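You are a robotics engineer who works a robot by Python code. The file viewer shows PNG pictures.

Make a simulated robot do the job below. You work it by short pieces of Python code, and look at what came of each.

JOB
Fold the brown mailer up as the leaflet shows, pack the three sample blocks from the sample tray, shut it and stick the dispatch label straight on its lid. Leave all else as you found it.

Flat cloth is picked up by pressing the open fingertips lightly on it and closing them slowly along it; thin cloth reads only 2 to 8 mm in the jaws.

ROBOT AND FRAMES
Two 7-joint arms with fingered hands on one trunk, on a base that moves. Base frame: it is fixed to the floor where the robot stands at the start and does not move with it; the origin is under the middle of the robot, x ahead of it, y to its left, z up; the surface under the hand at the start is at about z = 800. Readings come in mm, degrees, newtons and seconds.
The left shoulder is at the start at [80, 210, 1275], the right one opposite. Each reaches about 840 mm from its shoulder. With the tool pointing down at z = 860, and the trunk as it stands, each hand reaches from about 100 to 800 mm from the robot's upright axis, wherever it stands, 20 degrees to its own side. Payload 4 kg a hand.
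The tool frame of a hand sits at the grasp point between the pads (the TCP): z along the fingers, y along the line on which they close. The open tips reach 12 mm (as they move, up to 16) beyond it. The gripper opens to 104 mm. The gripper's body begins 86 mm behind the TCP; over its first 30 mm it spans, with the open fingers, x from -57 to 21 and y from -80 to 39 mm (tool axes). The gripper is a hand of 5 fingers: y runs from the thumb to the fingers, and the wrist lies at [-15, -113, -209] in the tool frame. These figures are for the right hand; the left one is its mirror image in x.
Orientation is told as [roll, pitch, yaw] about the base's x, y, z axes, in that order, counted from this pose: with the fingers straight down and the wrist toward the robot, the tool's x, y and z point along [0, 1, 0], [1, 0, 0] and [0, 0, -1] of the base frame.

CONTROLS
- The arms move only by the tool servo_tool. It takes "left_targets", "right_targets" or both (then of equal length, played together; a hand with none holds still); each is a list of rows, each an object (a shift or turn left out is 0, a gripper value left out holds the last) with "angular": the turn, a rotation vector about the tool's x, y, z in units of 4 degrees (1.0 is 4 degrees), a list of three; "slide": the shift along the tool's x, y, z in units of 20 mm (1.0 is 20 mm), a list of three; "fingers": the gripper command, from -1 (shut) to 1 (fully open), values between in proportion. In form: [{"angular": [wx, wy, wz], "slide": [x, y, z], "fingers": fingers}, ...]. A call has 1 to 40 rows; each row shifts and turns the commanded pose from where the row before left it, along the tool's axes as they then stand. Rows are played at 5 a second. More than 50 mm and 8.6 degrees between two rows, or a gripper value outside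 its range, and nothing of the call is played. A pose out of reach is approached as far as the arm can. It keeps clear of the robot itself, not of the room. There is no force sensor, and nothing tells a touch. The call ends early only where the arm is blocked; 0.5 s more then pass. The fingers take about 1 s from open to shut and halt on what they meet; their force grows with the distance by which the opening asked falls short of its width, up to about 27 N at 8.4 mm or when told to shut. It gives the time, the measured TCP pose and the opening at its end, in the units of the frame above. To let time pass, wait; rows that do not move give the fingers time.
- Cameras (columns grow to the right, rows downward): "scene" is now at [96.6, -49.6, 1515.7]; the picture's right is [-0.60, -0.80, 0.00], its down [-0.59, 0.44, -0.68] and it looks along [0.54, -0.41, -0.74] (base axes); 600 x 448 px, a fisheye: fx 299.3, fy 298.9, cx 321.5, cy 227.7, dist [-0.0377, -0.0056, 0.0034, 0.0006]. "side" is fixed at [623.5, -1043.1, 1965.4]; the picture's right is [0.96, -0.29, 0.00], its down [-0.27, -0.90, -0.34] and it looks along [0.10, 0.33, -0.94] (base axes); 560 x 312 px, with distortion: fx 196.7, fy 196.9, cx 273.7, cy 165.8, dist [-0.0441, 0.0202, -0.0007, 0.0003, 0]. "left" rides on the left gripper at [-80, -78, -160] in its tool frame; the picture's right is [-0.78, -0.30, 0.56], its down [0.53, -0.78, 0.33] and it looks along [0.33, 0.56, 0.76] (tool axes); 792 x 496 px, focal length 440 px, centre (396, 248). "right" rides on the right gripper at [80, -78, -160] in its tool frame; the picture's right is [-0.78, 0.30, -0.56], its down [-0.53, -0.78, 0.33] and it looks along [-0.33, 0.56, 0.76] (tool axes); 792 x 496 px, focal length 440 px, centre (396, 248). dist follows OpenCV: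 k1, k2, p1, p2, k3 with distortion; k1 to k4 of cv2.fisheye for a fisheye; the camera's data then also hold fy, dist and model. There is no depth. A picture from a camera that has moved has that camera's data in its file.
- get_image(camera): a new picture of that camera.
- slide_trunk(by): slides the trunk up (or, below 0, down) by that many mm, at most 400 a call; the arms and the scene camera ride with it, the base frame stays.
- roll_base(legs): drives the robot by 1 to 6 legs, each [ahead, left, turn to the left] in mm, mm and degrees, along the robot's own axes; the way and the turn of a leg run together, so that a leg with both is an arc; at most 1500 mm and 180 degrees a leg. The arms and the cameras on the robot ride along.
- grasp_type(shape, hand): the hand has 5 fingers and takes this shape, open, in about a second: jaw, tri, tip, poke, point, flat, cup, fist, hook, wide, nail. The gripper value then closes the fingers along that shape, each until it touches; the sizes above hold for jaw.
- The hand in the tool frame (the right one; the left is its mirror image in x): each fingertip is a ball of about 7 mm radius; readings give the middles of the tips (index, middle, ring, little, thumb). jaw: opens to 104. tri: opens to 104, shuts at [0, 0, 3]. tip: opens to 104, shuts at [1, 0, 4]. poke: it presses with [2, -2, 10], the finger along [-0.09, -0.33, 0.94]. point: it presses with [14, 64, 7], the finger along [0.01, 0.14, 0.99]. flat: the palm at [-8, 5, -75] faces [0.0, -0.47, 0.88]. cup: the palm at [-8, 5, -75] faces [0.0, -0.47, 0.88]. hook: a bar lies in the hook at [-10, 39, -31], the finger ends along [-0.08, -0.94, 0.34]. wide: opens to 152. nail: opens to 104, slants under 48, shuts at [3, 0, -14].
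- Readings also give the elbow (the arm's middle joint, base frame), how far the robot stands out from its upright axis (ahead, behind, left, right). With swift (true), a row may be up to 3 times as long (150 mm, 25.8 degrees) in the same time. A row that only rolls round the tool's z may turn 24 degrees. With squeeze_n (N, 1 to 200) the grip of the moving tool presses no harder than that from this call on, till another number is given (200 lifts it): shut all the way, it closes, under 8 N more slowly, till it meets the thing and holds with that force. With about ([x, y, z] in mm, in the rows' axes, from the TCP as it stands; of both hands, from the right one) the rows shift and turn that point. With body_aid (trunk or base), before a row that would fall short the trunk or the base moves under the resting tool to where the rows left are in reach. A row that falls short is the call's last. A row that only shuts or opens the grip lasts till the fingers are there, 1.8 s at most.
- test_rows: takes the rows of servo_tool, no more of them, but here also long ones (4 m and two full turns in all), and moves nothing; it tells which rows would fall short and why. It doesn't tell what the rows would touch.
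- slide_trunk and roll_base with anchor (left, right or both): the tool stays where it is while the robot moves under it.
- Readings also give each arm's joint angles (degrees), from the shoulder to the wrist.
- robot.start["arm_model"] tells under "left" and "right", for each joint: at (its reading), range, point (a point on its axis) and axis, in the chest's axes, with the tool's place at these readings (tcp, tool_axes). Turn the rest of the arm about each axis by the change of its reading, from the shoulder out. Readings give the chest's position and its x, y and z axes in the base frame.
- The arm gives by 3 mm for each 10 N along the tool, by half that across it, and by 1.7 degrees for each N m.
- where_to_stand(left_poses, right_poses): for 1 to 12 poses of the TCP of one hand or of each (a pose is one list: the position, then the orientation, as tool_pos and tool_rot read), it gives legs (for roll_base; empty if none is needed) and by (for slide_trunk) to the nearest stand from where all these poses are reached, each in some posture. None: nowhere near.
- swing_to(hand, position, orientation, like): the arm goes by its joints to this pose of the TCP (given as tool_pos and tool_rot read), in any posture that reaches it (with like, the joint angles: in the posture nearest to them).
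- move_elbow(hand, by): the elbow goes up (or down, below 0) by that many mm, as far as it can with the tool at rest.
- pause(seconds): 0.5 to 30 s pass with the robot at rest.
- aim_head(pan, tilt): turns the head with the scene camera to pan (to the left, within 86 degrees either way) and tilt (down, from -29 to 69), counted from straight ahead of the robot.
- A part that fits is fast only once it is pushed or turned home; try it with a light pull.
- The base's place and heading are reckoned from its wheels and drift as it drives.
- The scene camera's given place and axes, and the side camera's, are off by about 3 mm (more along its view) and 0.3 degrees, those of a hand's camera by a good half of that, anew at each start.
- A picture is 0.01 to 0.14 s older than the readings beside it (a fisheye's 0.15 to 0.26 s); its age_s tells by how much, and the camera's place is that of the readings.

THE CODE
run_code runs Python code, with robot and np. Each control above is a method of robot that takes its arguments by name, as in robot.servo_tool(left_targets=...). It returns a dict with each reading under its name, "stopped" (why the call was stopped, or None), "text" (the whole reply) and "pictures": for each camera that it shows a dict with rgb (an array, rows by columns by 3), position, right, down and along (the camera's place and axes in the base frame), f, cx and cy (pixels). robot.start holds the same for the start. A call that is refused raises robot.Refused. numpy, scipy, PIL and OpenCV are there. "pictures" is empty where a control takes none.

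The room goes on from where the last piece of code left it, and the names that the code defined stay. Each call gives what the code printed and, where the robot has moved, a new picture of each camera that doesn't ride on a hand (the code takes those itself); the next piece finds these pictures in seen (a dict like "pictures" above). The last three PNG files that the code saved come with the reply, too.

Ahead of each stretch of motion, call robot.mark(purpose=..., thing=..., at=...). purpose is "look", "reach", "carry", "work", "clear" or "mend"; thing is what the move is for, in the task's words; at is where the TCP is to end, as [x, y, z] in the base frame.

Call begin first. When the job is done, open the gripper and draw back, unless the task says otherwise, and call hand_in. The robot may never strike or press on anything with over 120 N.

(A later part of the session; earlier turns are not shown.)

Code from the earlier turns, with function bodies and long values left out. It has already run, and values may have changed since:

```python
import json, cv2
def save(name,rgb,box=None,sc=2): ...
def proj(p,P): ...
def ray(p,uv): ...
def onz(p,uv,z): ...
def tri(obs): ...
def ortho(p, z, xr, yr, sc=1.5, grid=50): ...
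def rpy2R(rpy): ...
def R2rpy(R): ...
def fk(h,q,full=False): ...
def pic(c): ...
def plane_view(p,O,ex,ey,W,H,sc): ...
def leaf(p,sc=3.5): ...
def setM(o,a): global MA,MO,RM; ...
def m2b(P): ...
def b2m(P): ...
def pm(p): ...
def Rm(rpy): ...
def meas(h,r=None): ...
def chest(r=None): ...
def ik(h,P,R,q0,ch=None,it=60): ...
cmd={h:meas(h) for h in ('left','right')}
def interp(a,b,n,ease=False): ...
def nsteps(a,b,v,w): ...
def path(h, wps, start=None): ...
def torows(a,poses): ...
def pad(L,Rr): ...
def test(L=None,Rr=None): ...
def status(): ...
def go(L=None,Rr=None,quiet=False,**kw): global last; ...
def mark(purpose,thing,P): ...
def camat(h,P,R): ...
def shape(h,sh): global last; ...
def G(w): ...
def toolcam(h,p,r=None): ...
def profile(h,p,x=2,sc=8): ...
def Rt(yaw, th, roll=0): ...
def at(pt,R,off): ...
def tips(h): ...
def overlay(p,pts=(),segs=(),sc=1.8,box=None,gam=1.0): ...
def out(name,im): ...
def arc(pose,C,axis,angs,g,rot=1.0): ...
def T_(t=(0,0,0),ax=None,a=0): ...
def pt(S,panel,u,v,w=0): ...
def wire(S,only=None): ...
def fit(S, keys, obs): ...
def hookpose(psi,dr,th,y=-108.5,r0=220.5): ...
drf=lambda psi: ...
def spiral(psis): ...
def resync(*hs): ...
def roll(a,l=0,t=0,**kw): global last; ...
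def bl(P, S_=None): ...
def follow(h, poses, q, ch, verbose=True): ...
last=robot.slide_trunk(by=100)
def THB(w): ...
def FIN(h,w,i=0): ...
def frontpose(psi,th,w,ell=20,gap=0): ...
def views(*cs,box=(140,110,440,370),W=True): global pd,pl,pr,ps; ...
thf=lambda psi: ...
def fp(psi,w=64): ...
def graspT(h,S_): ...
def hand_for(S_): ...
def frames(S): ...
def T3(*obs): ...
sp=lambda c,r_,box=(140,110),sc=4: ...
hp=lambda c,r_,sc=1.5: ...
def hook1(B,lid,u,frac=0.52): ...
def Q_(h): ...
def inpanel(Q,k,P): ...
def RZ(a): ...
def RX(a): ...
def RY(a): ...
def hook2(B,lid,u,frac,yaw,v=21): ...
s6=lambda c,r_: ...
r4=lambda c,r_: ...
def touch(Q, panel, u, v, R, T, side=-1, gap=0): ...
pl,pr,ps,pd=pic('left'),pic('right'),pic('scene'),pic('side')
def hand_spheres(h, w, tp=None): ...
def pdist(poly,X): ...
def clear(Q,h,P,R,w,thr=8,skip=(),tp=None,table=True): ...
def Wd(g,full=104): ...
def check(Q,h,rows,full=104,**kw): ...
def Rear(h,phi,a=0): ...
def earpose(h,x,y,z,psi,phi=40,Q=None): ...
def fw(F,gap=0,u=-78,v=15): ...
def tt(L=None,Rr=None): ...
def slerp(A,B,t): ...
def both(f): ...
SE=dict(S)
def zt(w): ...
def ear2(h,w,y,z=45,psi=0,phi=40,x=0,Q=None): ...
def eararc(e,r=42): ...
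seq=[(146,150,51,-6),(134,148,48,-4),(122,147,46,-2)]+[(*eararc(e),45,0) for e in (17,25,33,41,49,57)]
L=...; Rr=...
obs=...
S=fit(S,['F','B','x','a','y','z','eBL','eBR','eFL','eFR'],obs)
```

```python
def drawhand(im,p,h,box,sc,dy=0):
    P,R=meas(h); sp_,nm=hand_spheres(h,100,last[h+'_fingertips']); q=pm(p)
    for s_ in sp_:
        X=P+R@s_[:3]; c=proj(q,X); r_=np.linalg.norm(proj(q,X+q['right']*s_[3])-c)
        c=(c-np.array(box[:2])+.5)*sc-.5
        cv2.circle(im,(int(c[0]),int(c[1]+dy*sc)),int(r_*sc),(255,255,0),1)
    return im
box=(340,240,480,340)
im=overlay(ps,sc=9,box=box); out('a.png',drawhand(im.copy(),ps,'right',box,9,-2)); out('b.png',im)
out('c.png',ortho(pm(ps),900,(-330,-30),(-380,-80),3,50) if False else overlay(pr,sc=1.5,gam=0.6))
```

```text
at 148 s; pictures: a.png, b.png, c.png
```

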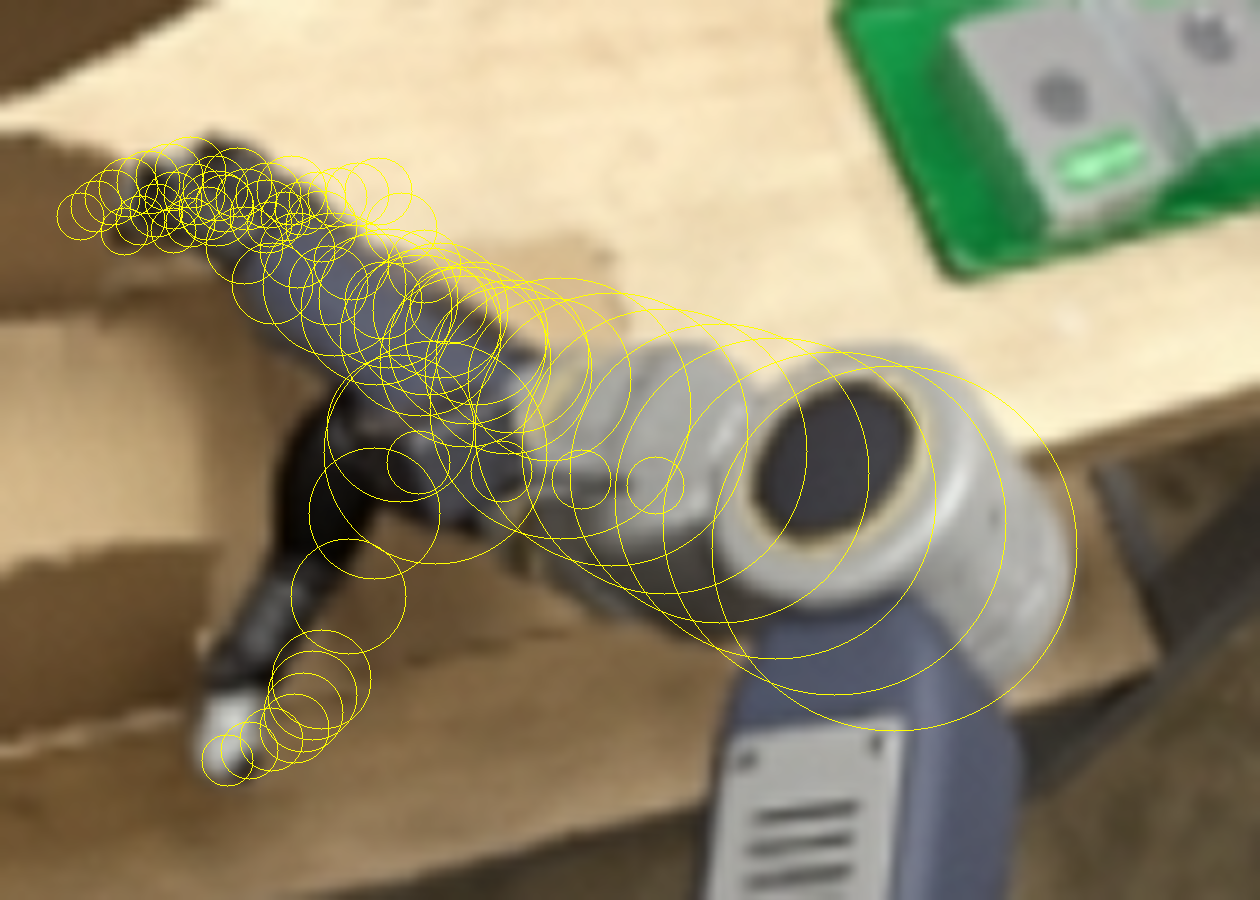

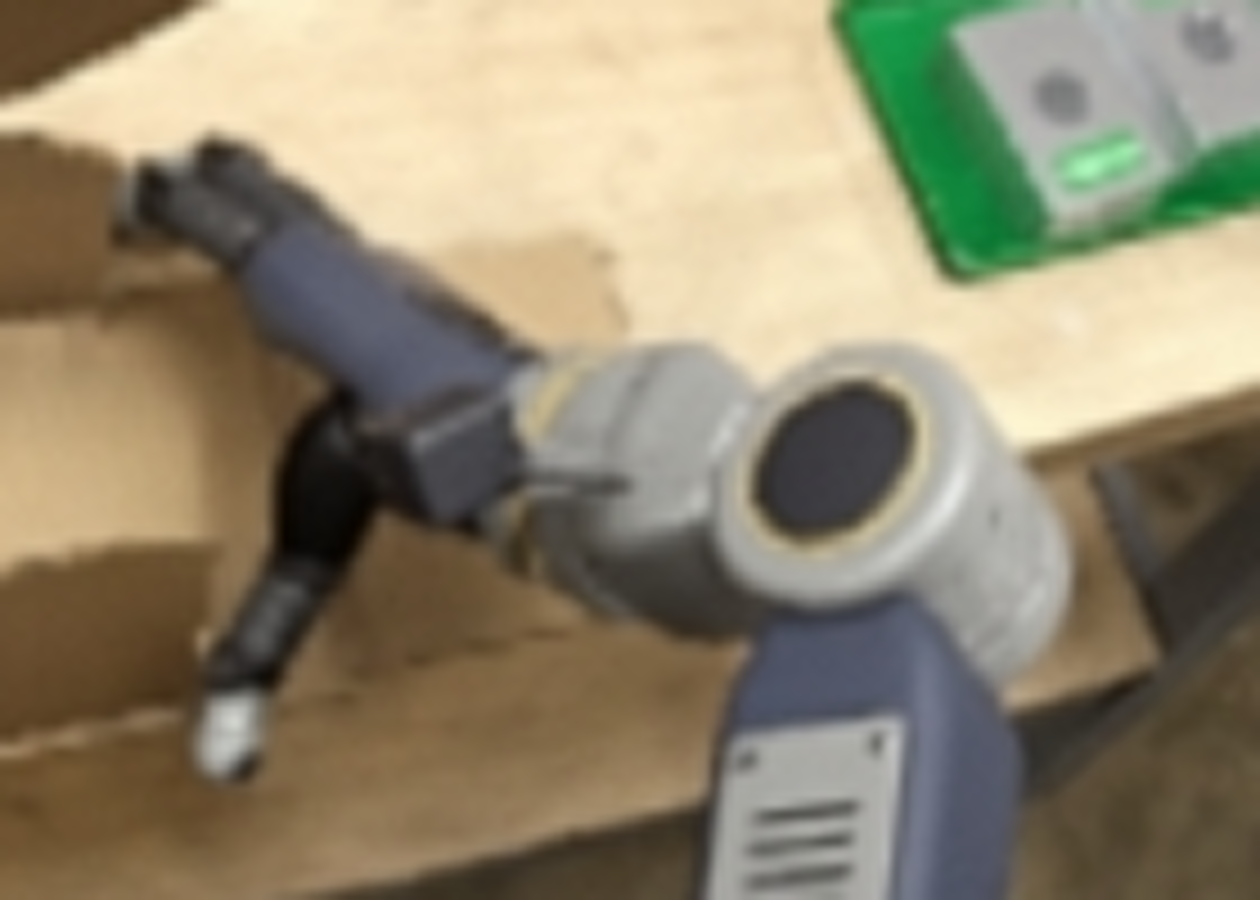

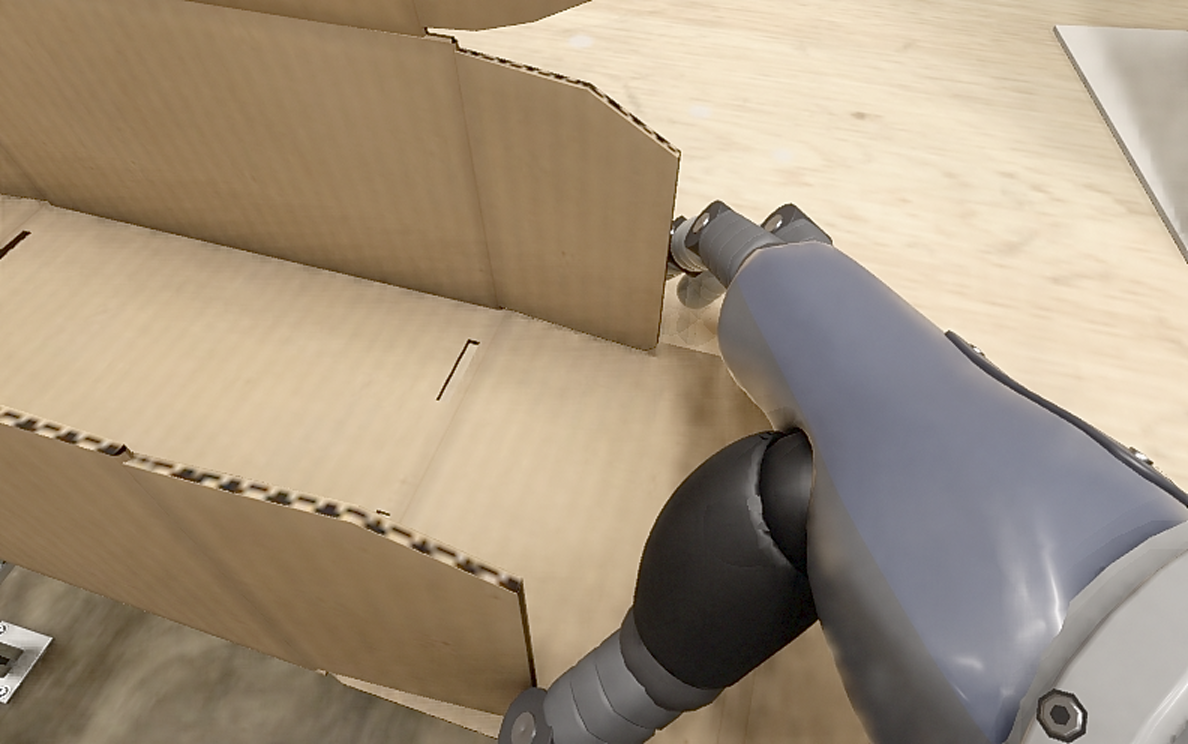

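```python
def hand_spheres(h,w,tp=None):
    m=1 if h=='right' else -1
    if tp is None:
        yf=w/2+7; zf=3.5 if w<=104 else 3.5-(w-104)/48*17.5
        tp=np.array([[6,yf,zf],[-11,yf,zf],[-28,yf+1,zf-3.5],[-43,yf-1-4*(w>104),zf-17-5*(w>104)],[0,-(w/2+7.5),zf-1]])
    else: tp=np.array(tp,float)*[m,1,1]
    o=[];nm=[]
    def chain(ps,rs,n_):
        for (a,b,ra,rb) in zip(ps,ps[1:],rs,rs[1:]):
            for t in np.linspace(0,1,4): o.append(np.r_[np.array(a)*(1-t)+np.array(b)*t,ra*(1-t)+rb*t]); nm.append(n_)
    for i,(mc,n_) in enumerate(zip([(10,25,-78),(-10,27,-80),(-29,25,-82),(-46,20,-88)],['index','middle','ring','little'])):
        mc=np.array(mc,float); d=tp[i]-mc; l=np.linalg.norm(d); d/=l; pp=np.array([0,d[2],-d[1]]); k=0.75 if i==3 else 1
        chain([mc,mc+d*l*.52+pp*20*k,mc+d*l*.8+pp*12*k,tp[i]],[11,10,8.5,7],n_)
    t=tp[4]; b=np.array([3,-18,-88.]); d=t-b; pp=np.array([0,-d[2],d[1]])/np.linalg.norm(d); k=np.clip((-t[1]-83)/-40,0,1)
    chain([t,b+d*.75+pp*6*k,b+d*.45+pp*8*k,b+d*.22+pp*4*k,b],[7,9.5,11,17,15],'thumb')
    for x in (6,-18,-41):
        chain([(x,16,-86),(x*.7-5,-28,-116)],[16,20],'palm')
    chain([(-15,-50,-132),(-15,-80,-170),(-15,-113,-209)],[32,34,48],'wrist')
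    chain([(10,-70,-160),(80,-78,-160)],[7,7],'stalk'); o.append(np.array([80,-80,-168,20.])); nm.append('camera')
    o=np.array(o); o[:,0]*=m
    return o,nm
S['z']=802
Rin=RZ(S['a'])@RY(-15)@Rt(90,1.5)
g80=80/152*2-1
P,R=cmd['right']
Rr=path('right',[(P+[0,-42,22],R,0.8,25),(bl([0,-205,42]),slerp(R,Rin,0.75),g80,30),(bl([2,-160,30]),Rin,g80,30),(bl([0,-75,24]),Rin,g80,32),(bl([-21,-62,19]),Rin,g80,15),(bl([-22,-62,7]),Rin,g80,6)])
check(S,'right',Rr,full=152,skip=('base','sR','tR','rR'),table=False); print(len(Rr),tt(None,Rr))
follow('right',[r_[:2] for r_ in Rr[3::4]+Rr[-1:]],Q_('right'),chest())
```

```text
r 4 [-153 -183  840] 120 {'eBR': ('index', 3)}
r 5 [-153 -183  840] 114 {'eBR': ('index', 3)}
r 6 [-153 -183  841] 108 {'eBR': ('middle', 6)}
r 7 [-152 -184  842] 103 {'eBR': ('middle', 5)}
r 8 [-152 -184  842] 97 {'eBR': ('ring', 7)}
r 9 [-152 -184  843] 91 {'eBR': ('ring', 4)}
r 10 [-152 -185  843] 86 {'eBR': ('ring', 6)}
r 11 [-151 -185  844] 80 {'eBR': ('little', 6)}
r 12 [-151 -174  841] 80 {'eBR': ('little', 4)}
r 19 [-159  -48  824] 80 {'F': ('palm', 0)}
r 20 [-169  -41  821] 80 {'F': ('palm', -11), 'eFR': ('thumb', 3)}
r 21 [-170  -41  817] 80 {'F': ('palm', -11), 'eFR': ('thumb', 3)}
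r 22 [-170  -41  813] 80 {'F': ('palm', -13), 'eFR': ('thumb', 3)}
r 23 [-170  -41  809] 80 {'F': ('palm', -13), 'eFR': ('palm', 1)}
24 every row is in reach
r [-154. -182.  839.] [ 50  -8 -18 102  46 -80 -37] miss 0.0 elbow [-511. -166.  960.] wrist [-257. -322. 1002.]
r [-152. -184.  842.] [ 47  -2 -19  99  49 -88 -61] miss 0.0 elbow [-490. -193.  956.] wrist [-229. -328. 1015.]
r [-151. -185.  844.] [ 44   3 -22  98  47 -95 -83] miss 0.0 elbow [-474. -212.  954.] wrist [-204. -320. 1033.]
r [-148. -140.  832.] [ 38   3 -29  99  41 -92 -98] miss 0.0 elbow [-476. -213.  954.] wrist [-190. -258. 1035.]
r [-159.  -48.  824.] [ 29  -1 -37 100  36 -80 -85] miss 0.0 elbow [-489. -210.  955.] wrist [-200. -166. 1027.]
r [-170.  -41.  809.] [ 29  -4 -37 100  34 -78 -88] miss 0.0 elbow [-504. -201.  957.] wrist [-212. -160. 1012.]
r [-170.  -41.  809.] [ 29  -4 -37 100  34 -78 -88] miss 0.0 elbow [-504. -201.  957.] wrist [-212. -160. 1012.]
at 148 s; pictures: scene, side
```

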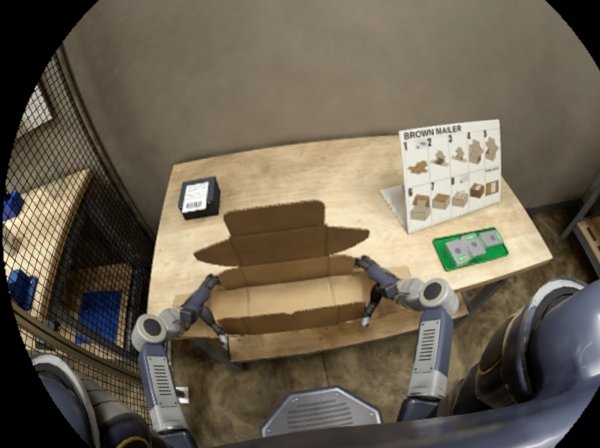

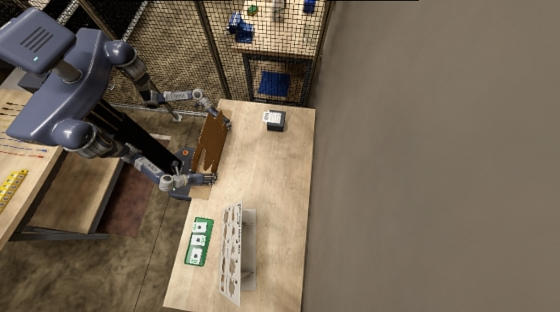

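```python
P,R=cmd['right']
Rr=path('right',[(P+[0,-45,20],R,0.7,25),(bl([-3,-228,42]),slerp(R,Rin,0.55),g80,30),(bl([0,-195,34]),Rin,g80,30),(bl([0,-80,24]),Rin,g80,35),(bl([-21,-62,19]),Rin,g80,15),(bl([-22,-62,7]),Rin,g80,6)])
check(S,'right',Rr,full=152,skip=('base','sR','tR','rR','F'),table=False); print(len(Rr))
mark('reach','base of the mailer',Rr[-1][0])
go(None,Rr); print(tips('right').round(1)); print(last['left_fingertips'])
S['F']=89
views('left','right','scene')
```

```text
r 19 [-159  -51  824] 80 {'eFR': ('thumb', 7)}
r 20 [-169  -41  821] 80 {'eFR': ('thumb', 3)}
r 21 [-170  -41  817] 80 {'eFR': ('thumb', 3)}
r 22 [-170  -41  813] 80 {'eFR': ('thumb', 3)}
r 23 [-170  -41  809] 80 {'eFR': ('palm', 1)}
24
left pos [-150.   171.   817.6] rpy [-36.   -0.3  -1.3] err [-2.2  1.4  1.5] [-0.  -0.3 -0.1] w 151.9 wide q [-25 -14  40  99  53 -62 -16]
right pos [-170.3  -40.4  814.1] rpy [-15.3  -1.6  89.2] err [0.1 1.1 5.1] [ 0.1 -0.3 -0. ] w 79.1 wide q [ 25  -4 -34 101  34 -78 -87]
[[-173.1    7.6  811. ]
 [-157.9    7.1  814.1]
 [-142.7    6.6  822.9]
 [-131.6    6.4  841.6]
 [-169.   -88.   810.2]]
[[-6.4, 82.9, -15.1], [11.4, 83.2, -13.1], [28.7, 83.4, -17.2], [45.6, 77.5, -38.6], [-0.3, -82.8, -14.8]]
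at 154 s; pictures: scene, side, a.png, b.png, c.png
```

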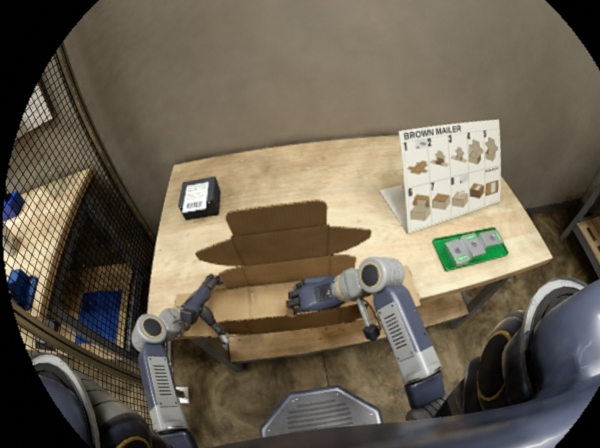

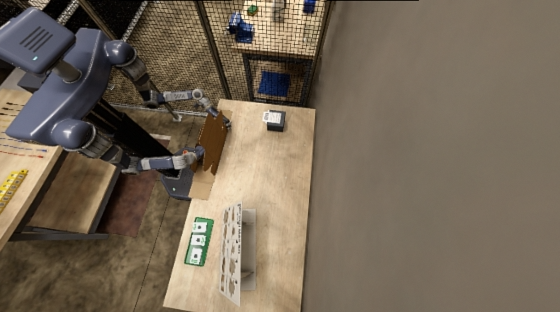

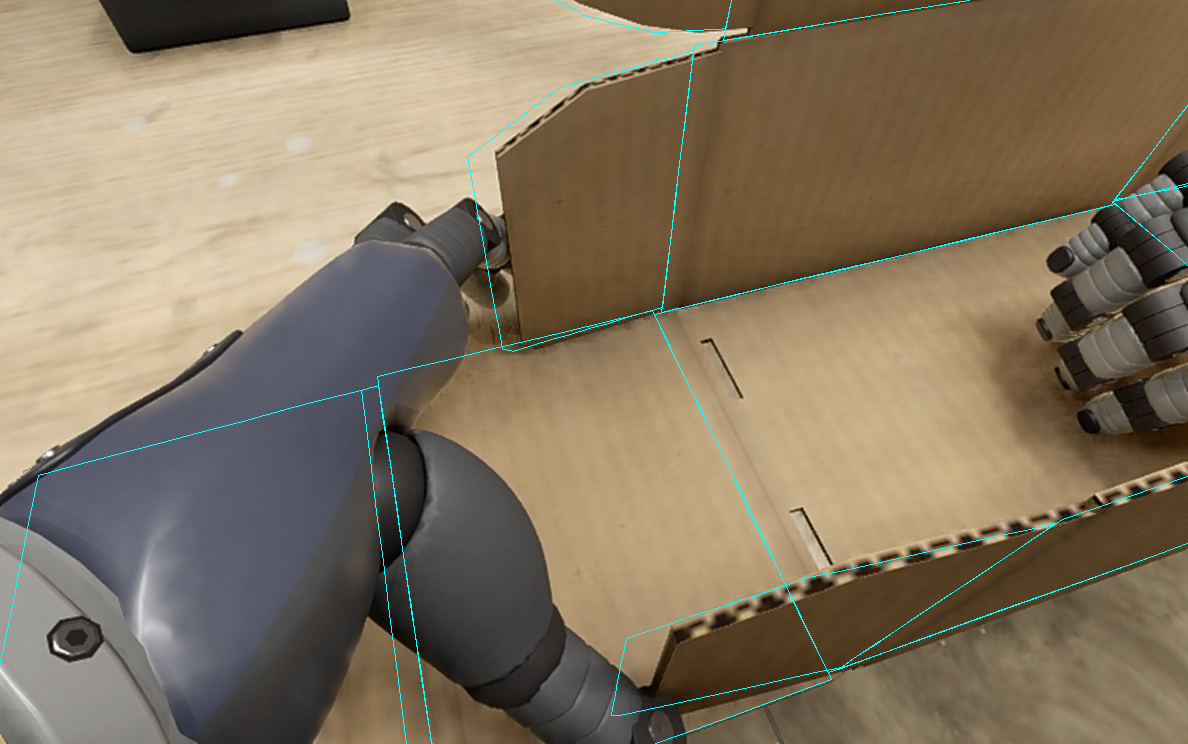

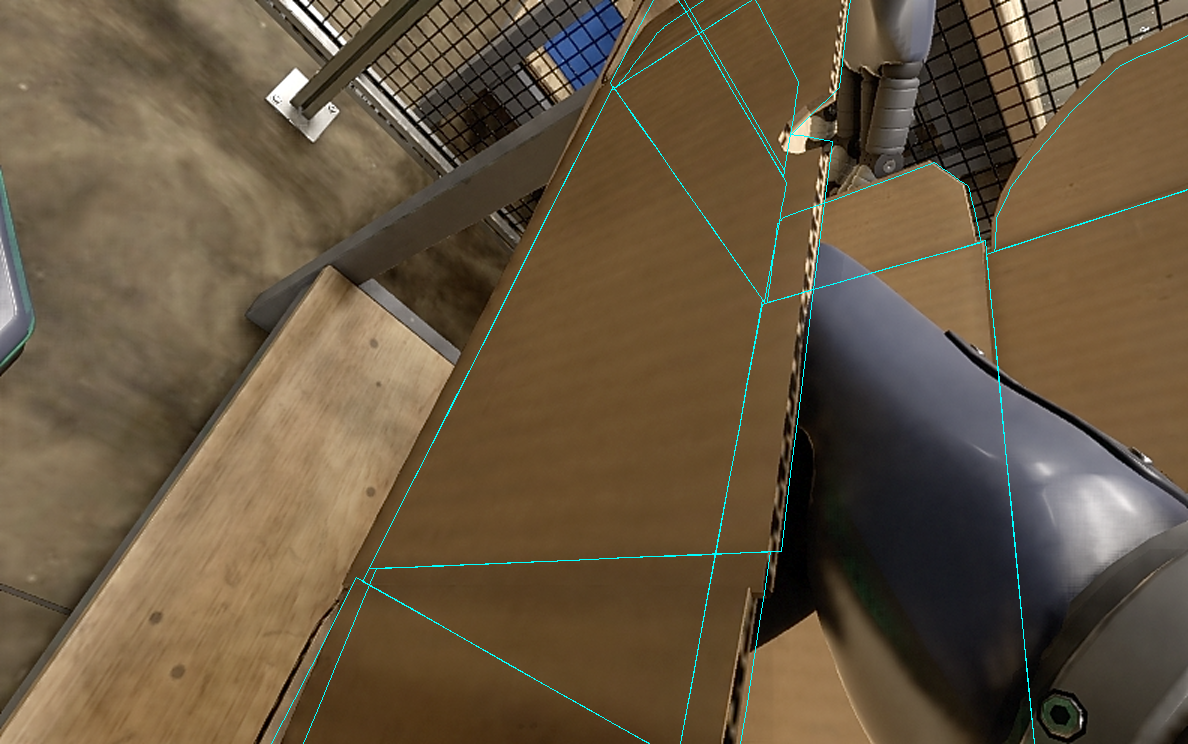

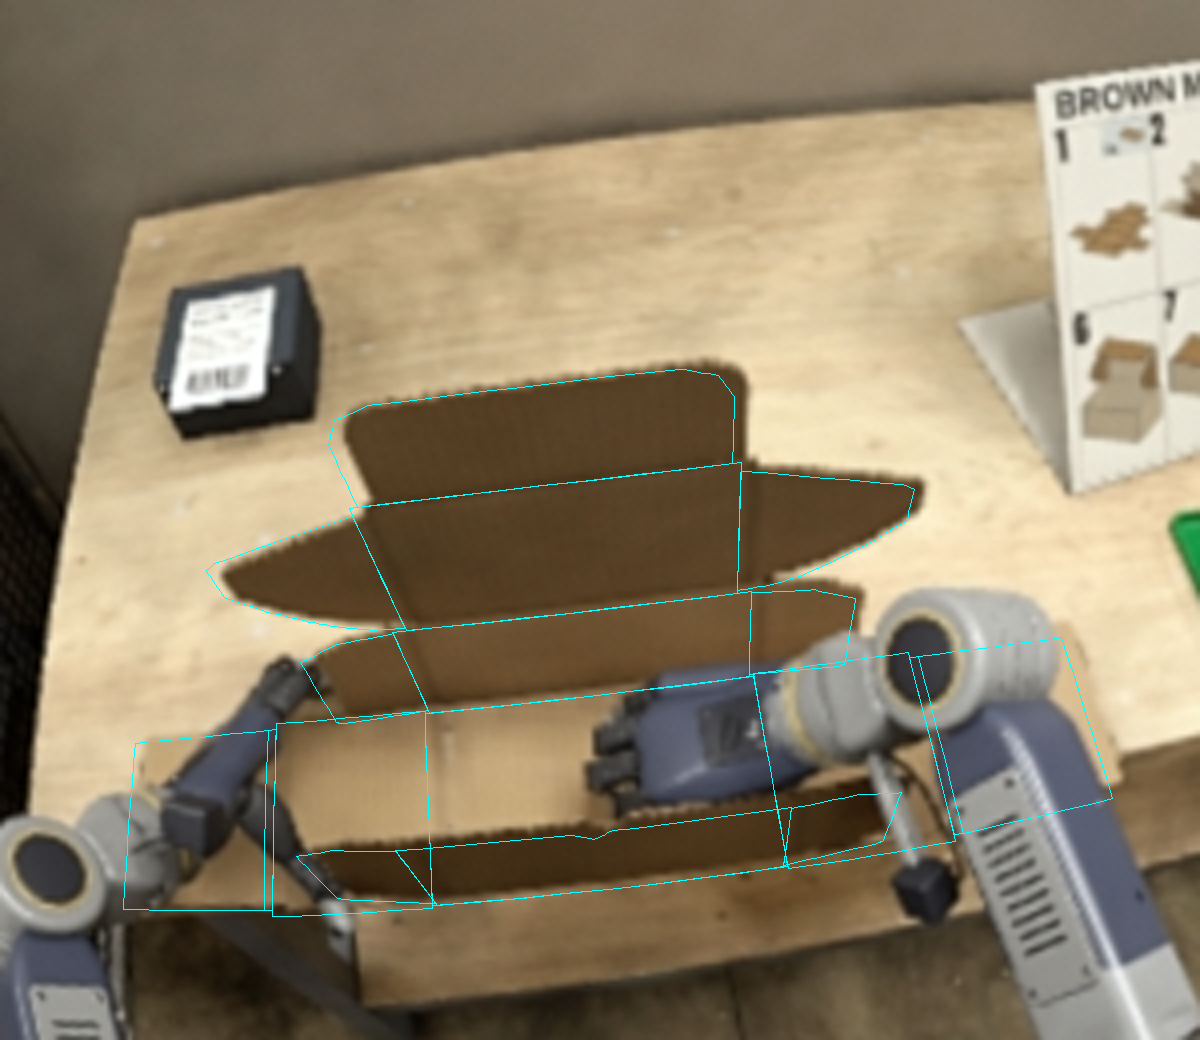

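```python
obs=[(pl,'eBL',(85,62.5),hp(497,153)),(pl,'eBL',(98.5,37),hp(587,87)),(pl,'eBL',(6,62.5),hp(521,340)),(pl,'dL',(3,0),hp(748,32)),(pl,'F',(-102.5,105),hp(1094,500)),(pl,'eFL',(-98.5,37),hp(845,571)),(pl,'eFL',(-85,62.5),hp(674,633)),
 (pl,'base',(48,102.2),hp(706,341)),(pl,'base',(22,102.2),hp(737,399)),(pl,'base',(-22,102.2),hp(796,510)),
 (pr,'F',(-102.5,-105),hp(768,593)),(pr,'F',(-102.5,-11),hp(826,150)),(pr,'eBL',(85,62.5),hp(933,161)),(ps,'dR',(88,-93),sp(922,481+8)),(ps,'rR',(-61,-101.5),sp(1121,780+10))]
S=fit(S,['F','B','x','a','y','eBL','eFL'],obs)
print(inpanel(S,'eBL',tips('left')[:4]).round(),inpanel(S,'eFL',tips('left')[4]).round(),inpanel(S,'base',tips('left')).round())
out('a.png',overlay(pl,segs=wire(S),sc=1.5,gam=0.8))
```

```text
{'F': 89.2, 'B': 90.3, 'x': -148.1, 'a': -1.6, 'y': 13.3, 'eBL': 4.2, 'eFL': 4.2} res [-0.4  1.1  0.8 -0.3  0.7  2.6  4.3 -2.8  1.1  2.9  2.7 -1.1 -5.1  1.4
 -1.   0.8 -2.4 -0.4 -2.8  1.2  1.5 -0.2  1.8  3.9  0.3  5.3  2.   1.7
  0.3  2.8]
[[ 32.  56. -14.]
 [ 20.  69. -16.]
 [ 13.  85. -17.]
 [ 20. 112. -13.]] [[-28.  59. -27.]] [[ 77. 162.  32.]
 [ 77. 175.  20.]
 [ 77. 191.  13.]
 [ 71. 218.  20.]
 [-89. 166.  27.]]
at 154 s; pictures: a.png
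```

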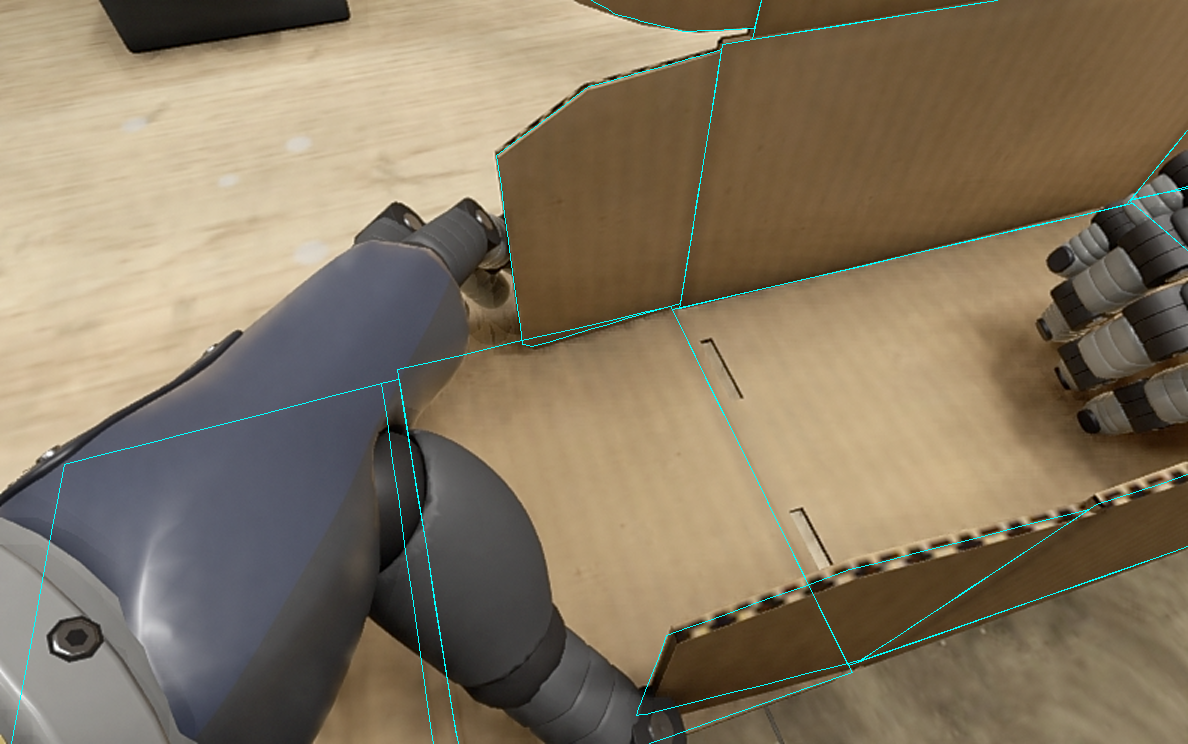

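```python
SE=dict(S)
def eararc(e,r=52):
    e=np.radians(e); x=66.5-r*np.sin(e)+8*np.cos(e); return 2*x-15, 105+r*np.cos(e)+8*np.sin(e)
seq=[(144,161,27,-3,55),(134,159,26,-2,56),(122,158,25,-1,57),(110,157,24,0,58),(*eararc(20),24,0,58),(*eararc(26),24,0,58)]
L=[ear2('left',w,y,z,x=x,phi=ph) for w,y,z,x,ph in seq]; L+=[L[-1]]*2
check(S,'left',L,full=152,thr=4)
mark('work','left corner flaps of the mailer',L[-1][0])
go(L); print(last['left_fingertips'])
S.update(eBL=26,eFL=26)
views('left','scene')
```

```text
l 0 [-147  170  818] 144 {'eBL': ('index', 2), 'eFL': ('thumb', -2)}
l 1 [-146  171  821] 134 {'eBL': ('index', -1), 'eFL': ('thumb', -4)}
l 2 [-145  173  824] 122 {'eBL': ('index', -4), 'eFL': ('thumb', -8), 'sL': ('ring', 4)}
l 3 [-144  174  826] 110 {'eBL': ('index', -8), 'eFL': ('thumb', -8), 'sL': ('ring', 3)}
l 4 [-144  174  827] 97 {'eBL': ('index', -8), 'eFL': ('thumb', -1), 'sL': ('ring', 2)}
l 5 [-144  173  827] 87 {'eBL': ('index', -5), 'sL': ('ring', 2)}
l 6 [-144  173  827] 87 {'eBL': ('index', -5), 'sL': ('ring', 2)}
l 7 [-144  173  827] 87 {'eBL': ('index', -5), 'sL': ('ring', 2)}
left pos [-144.3  175.   829.2] rpy [-32.2  -0.4  -1.6] err [-0.6  2.4  2.2] [-0.2 -0.4 -0. ] w 135.7 wide q [-26 -12  40 102  48 -64 -14]
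right pos [-170.3  -40.5  814.5] rpy [-15.3  -1.5  89. ] err [0.1 1.  5.5] [ 0.  -0.3 -0.2] w 82.3 wide q [ 25  -4 -34 101  34 -78 -86]
[[-6.2, 74.7, -6.2], [11.4, 74.6, -6.4], [26.9, 71.1, -7.0], [43.6, 67.4, -27.6], [-0.6, -72.2, -5.8]]
at 156 s; pictures: scene, side, a.png, b.png
```

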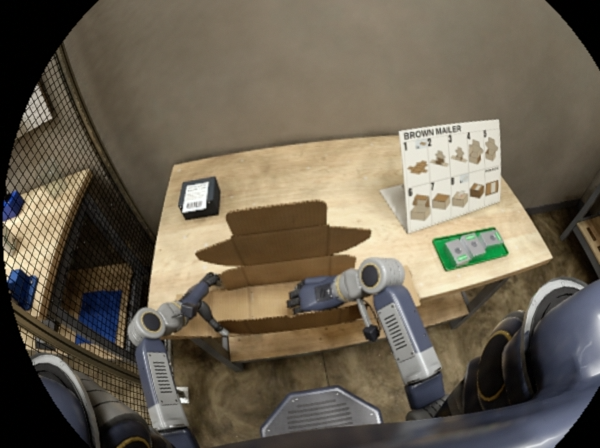

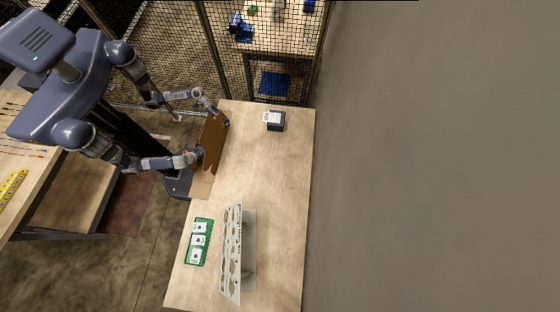

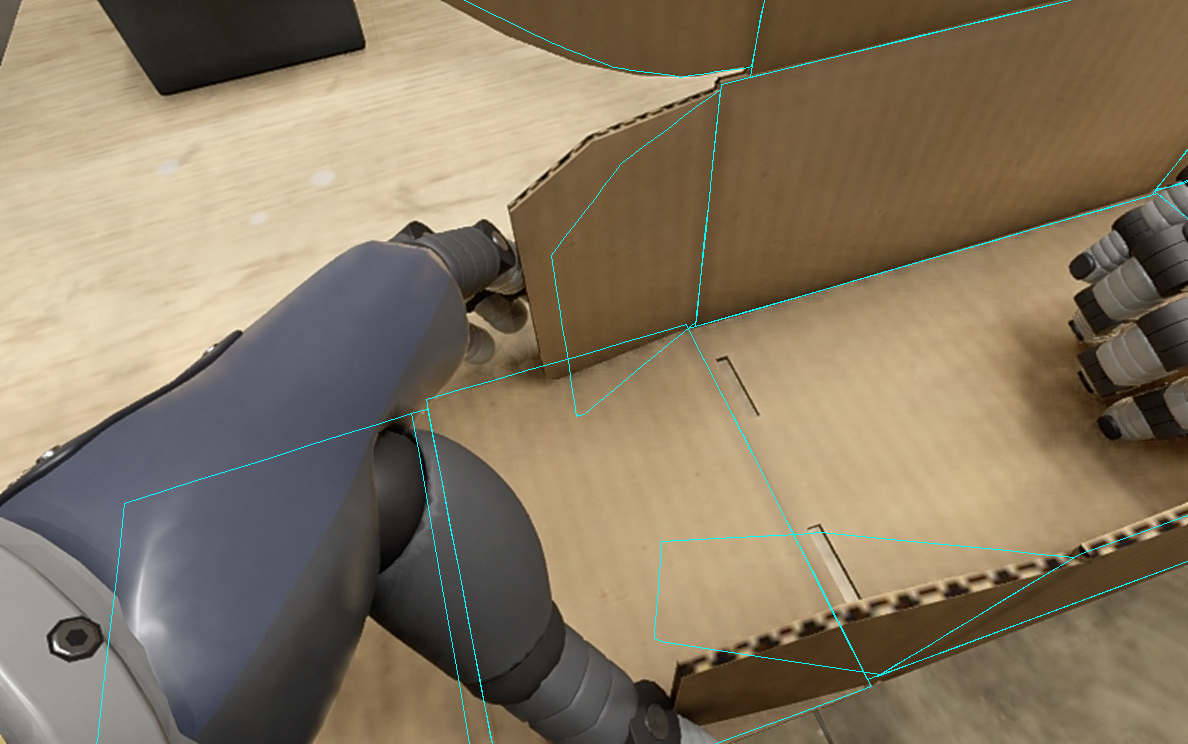

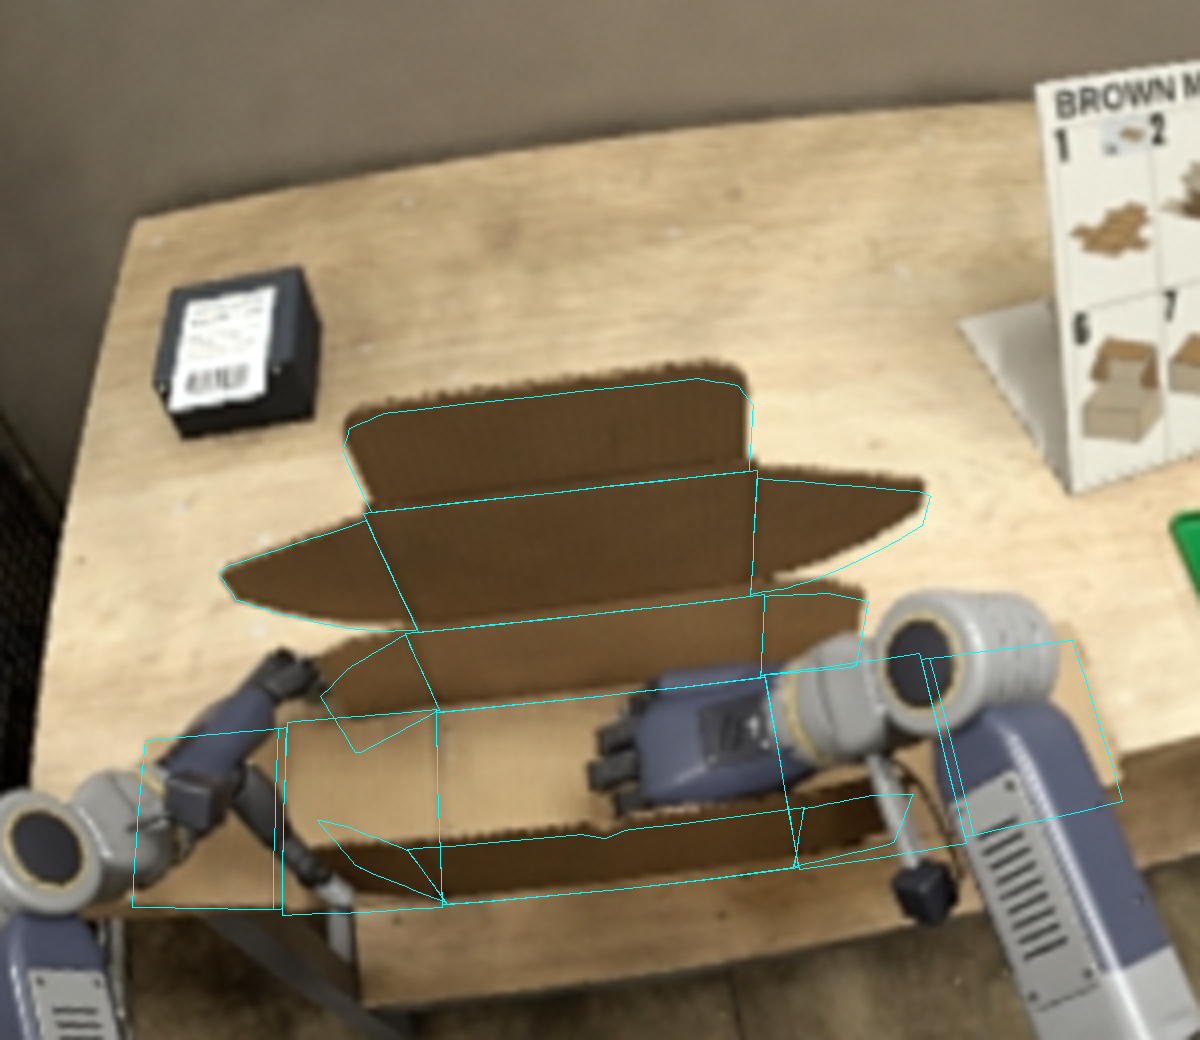

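```python
P,R,_=ear2('left',87,153,24,phi=58)
L=[(P,R,70/152*2-1)]*1
go(L,quiet=True); print(last['time'],last['left_grip_width'],last['left_fingertips'])
go([(P,R,60/152*2-1)]); print(last['time'],last['left_fingertips'])
views('left','scene')
```

```text
158.7 82.1 [[-6.1, 49.7, 4.0], [10.3, 50.4, 3.8], [27.5, 43.9, 0.1], [43.0, 45.2, -13.6], [-0.2, -42.9, 4.0]]
left pos [-147.1  173.2  827.3] rpy [-32.1  -0.3  -1.6] err [-3.3  2.8  0.3] [-0.1 -0.3 -0. ] w 61.8 wide q [-26 -13  40 102  47 -63 -13]
right pos [-170.6  -39.7  814.9] rpy [-15.2  -2.2  89.5] err [-0.2  1.7  5.9] [ 0.7 -0.2  0.3] w 82.7 wide q [ 26  -4 -34 101  35 -78 -87]
159.9 [[-5.7, 39.0, 4.0], [10.9, 37.2, 4.1], [27.7, 37.5, 0.0], [43.6, 38.6, -12.1], [0.0, -37.5, 3.3]]
at 160 s; pictures: scene, side, a.png, b.png
```

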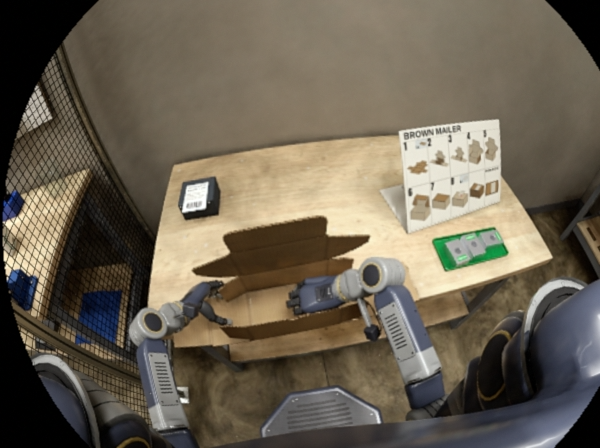

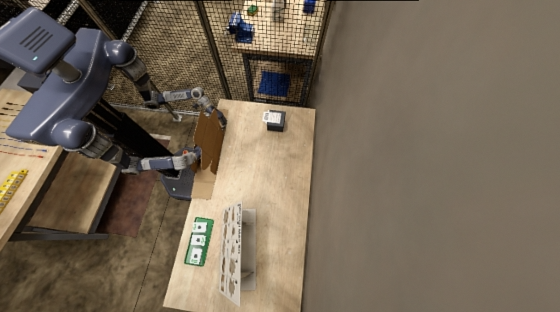

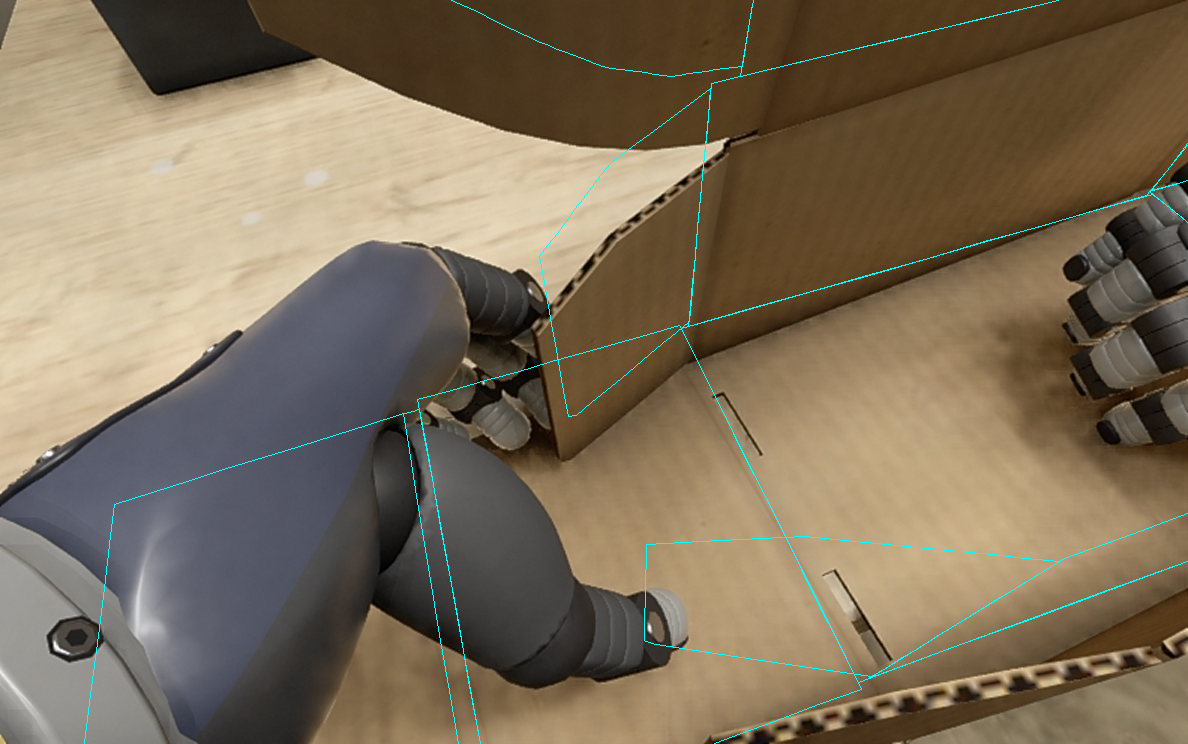

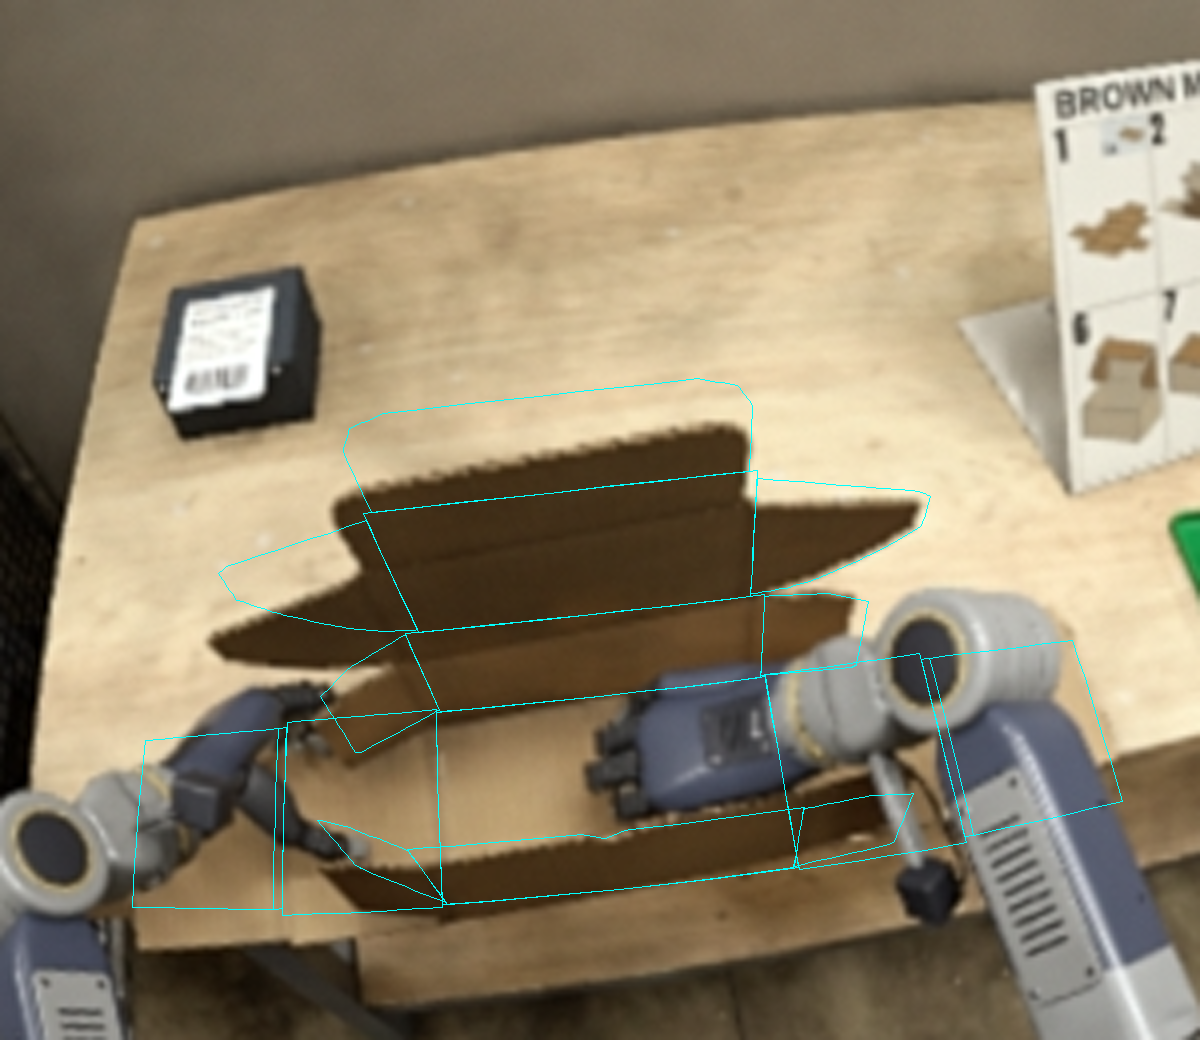

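```python
pl,pr,ps,pd=pic('left'),pic('right'),pic('scene'),pic('side')
obs=[(pl,'eBL',(85,62.5),hp(536,328)),(pl,'eBL',(98.5,37),hp(611,238)),(pl,'eBL',(6,62.5),hp(559,457)),(pl,'dL',(3,0),hp(757,131)),(pl,'F',(-102.5,105),hp(1163,648)),(pl,'eFL',(-85,62.5),hp(712,739)),
 (pl,'base',(48,102.2),hp(719,394)),(pl,'base',(22,102.2),hp(755,456)),(pl,'base',(-22,102.2),hp(829,572)),
 (ps,'rL',(-61,101.5),sp(137,948+10)),(ps,'rR',(-61,-101.5),sp(1127,765+10))]
Q=fit(S,['F','B','x','a','y','eBL','eFL'],obs)
print(inpanel(Q,'eBL',tips('left')[:4]).round(),inpanel(Q,'base',tips('left')).round(),inpanel(Q,'base',tips('right')).round())
out('a.png',overlay(pl,segs=wire(Q),sc=1.5,gam=0.8)); out('b.png',overlay(pr,segs=wire(Q),sc=1.5,gam=0.8)); out('c.png',overlay(ps,segs=wire(Q),sc=4,box=(140,110,440,370)))
```

```text
{'F': 89.5, 'B': 95.6, 'x': -154.6, 'a': 3.2, 'y': 15.1, 'eBL': 18.7, 'eFL': 13.4} res [-1.9  1.6  2.1 -1.5 -1.2  0.8  3.2 -3.1  1.7 -1.2 -1.5  0.3 -1.5  1.7
 -1.2 -0.5 -1.6  1.2 -0.3 -0.9 -2.5 -0.8]
[[ 26.  43.  -5.]
 [ 17.  57.  -8.]
 [ 12.  72. -14.]
 [ 13.  90. -23.]] [[ 55. 147.  25.]
 [ 54. 161.  16.]
 [ 56. 178.  11.]
 [ 59. 197.  13.]
 [-21. 159.  22.]] [[ -21.   -8.    9.]
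 [  -4.   -9.   14.]
 [  10.  -14.   21.]
 [  21.  -13.   39.]
 [ -19. -100.    8.]]
at 160 s; pictures: a.png, b.png, c.png
```

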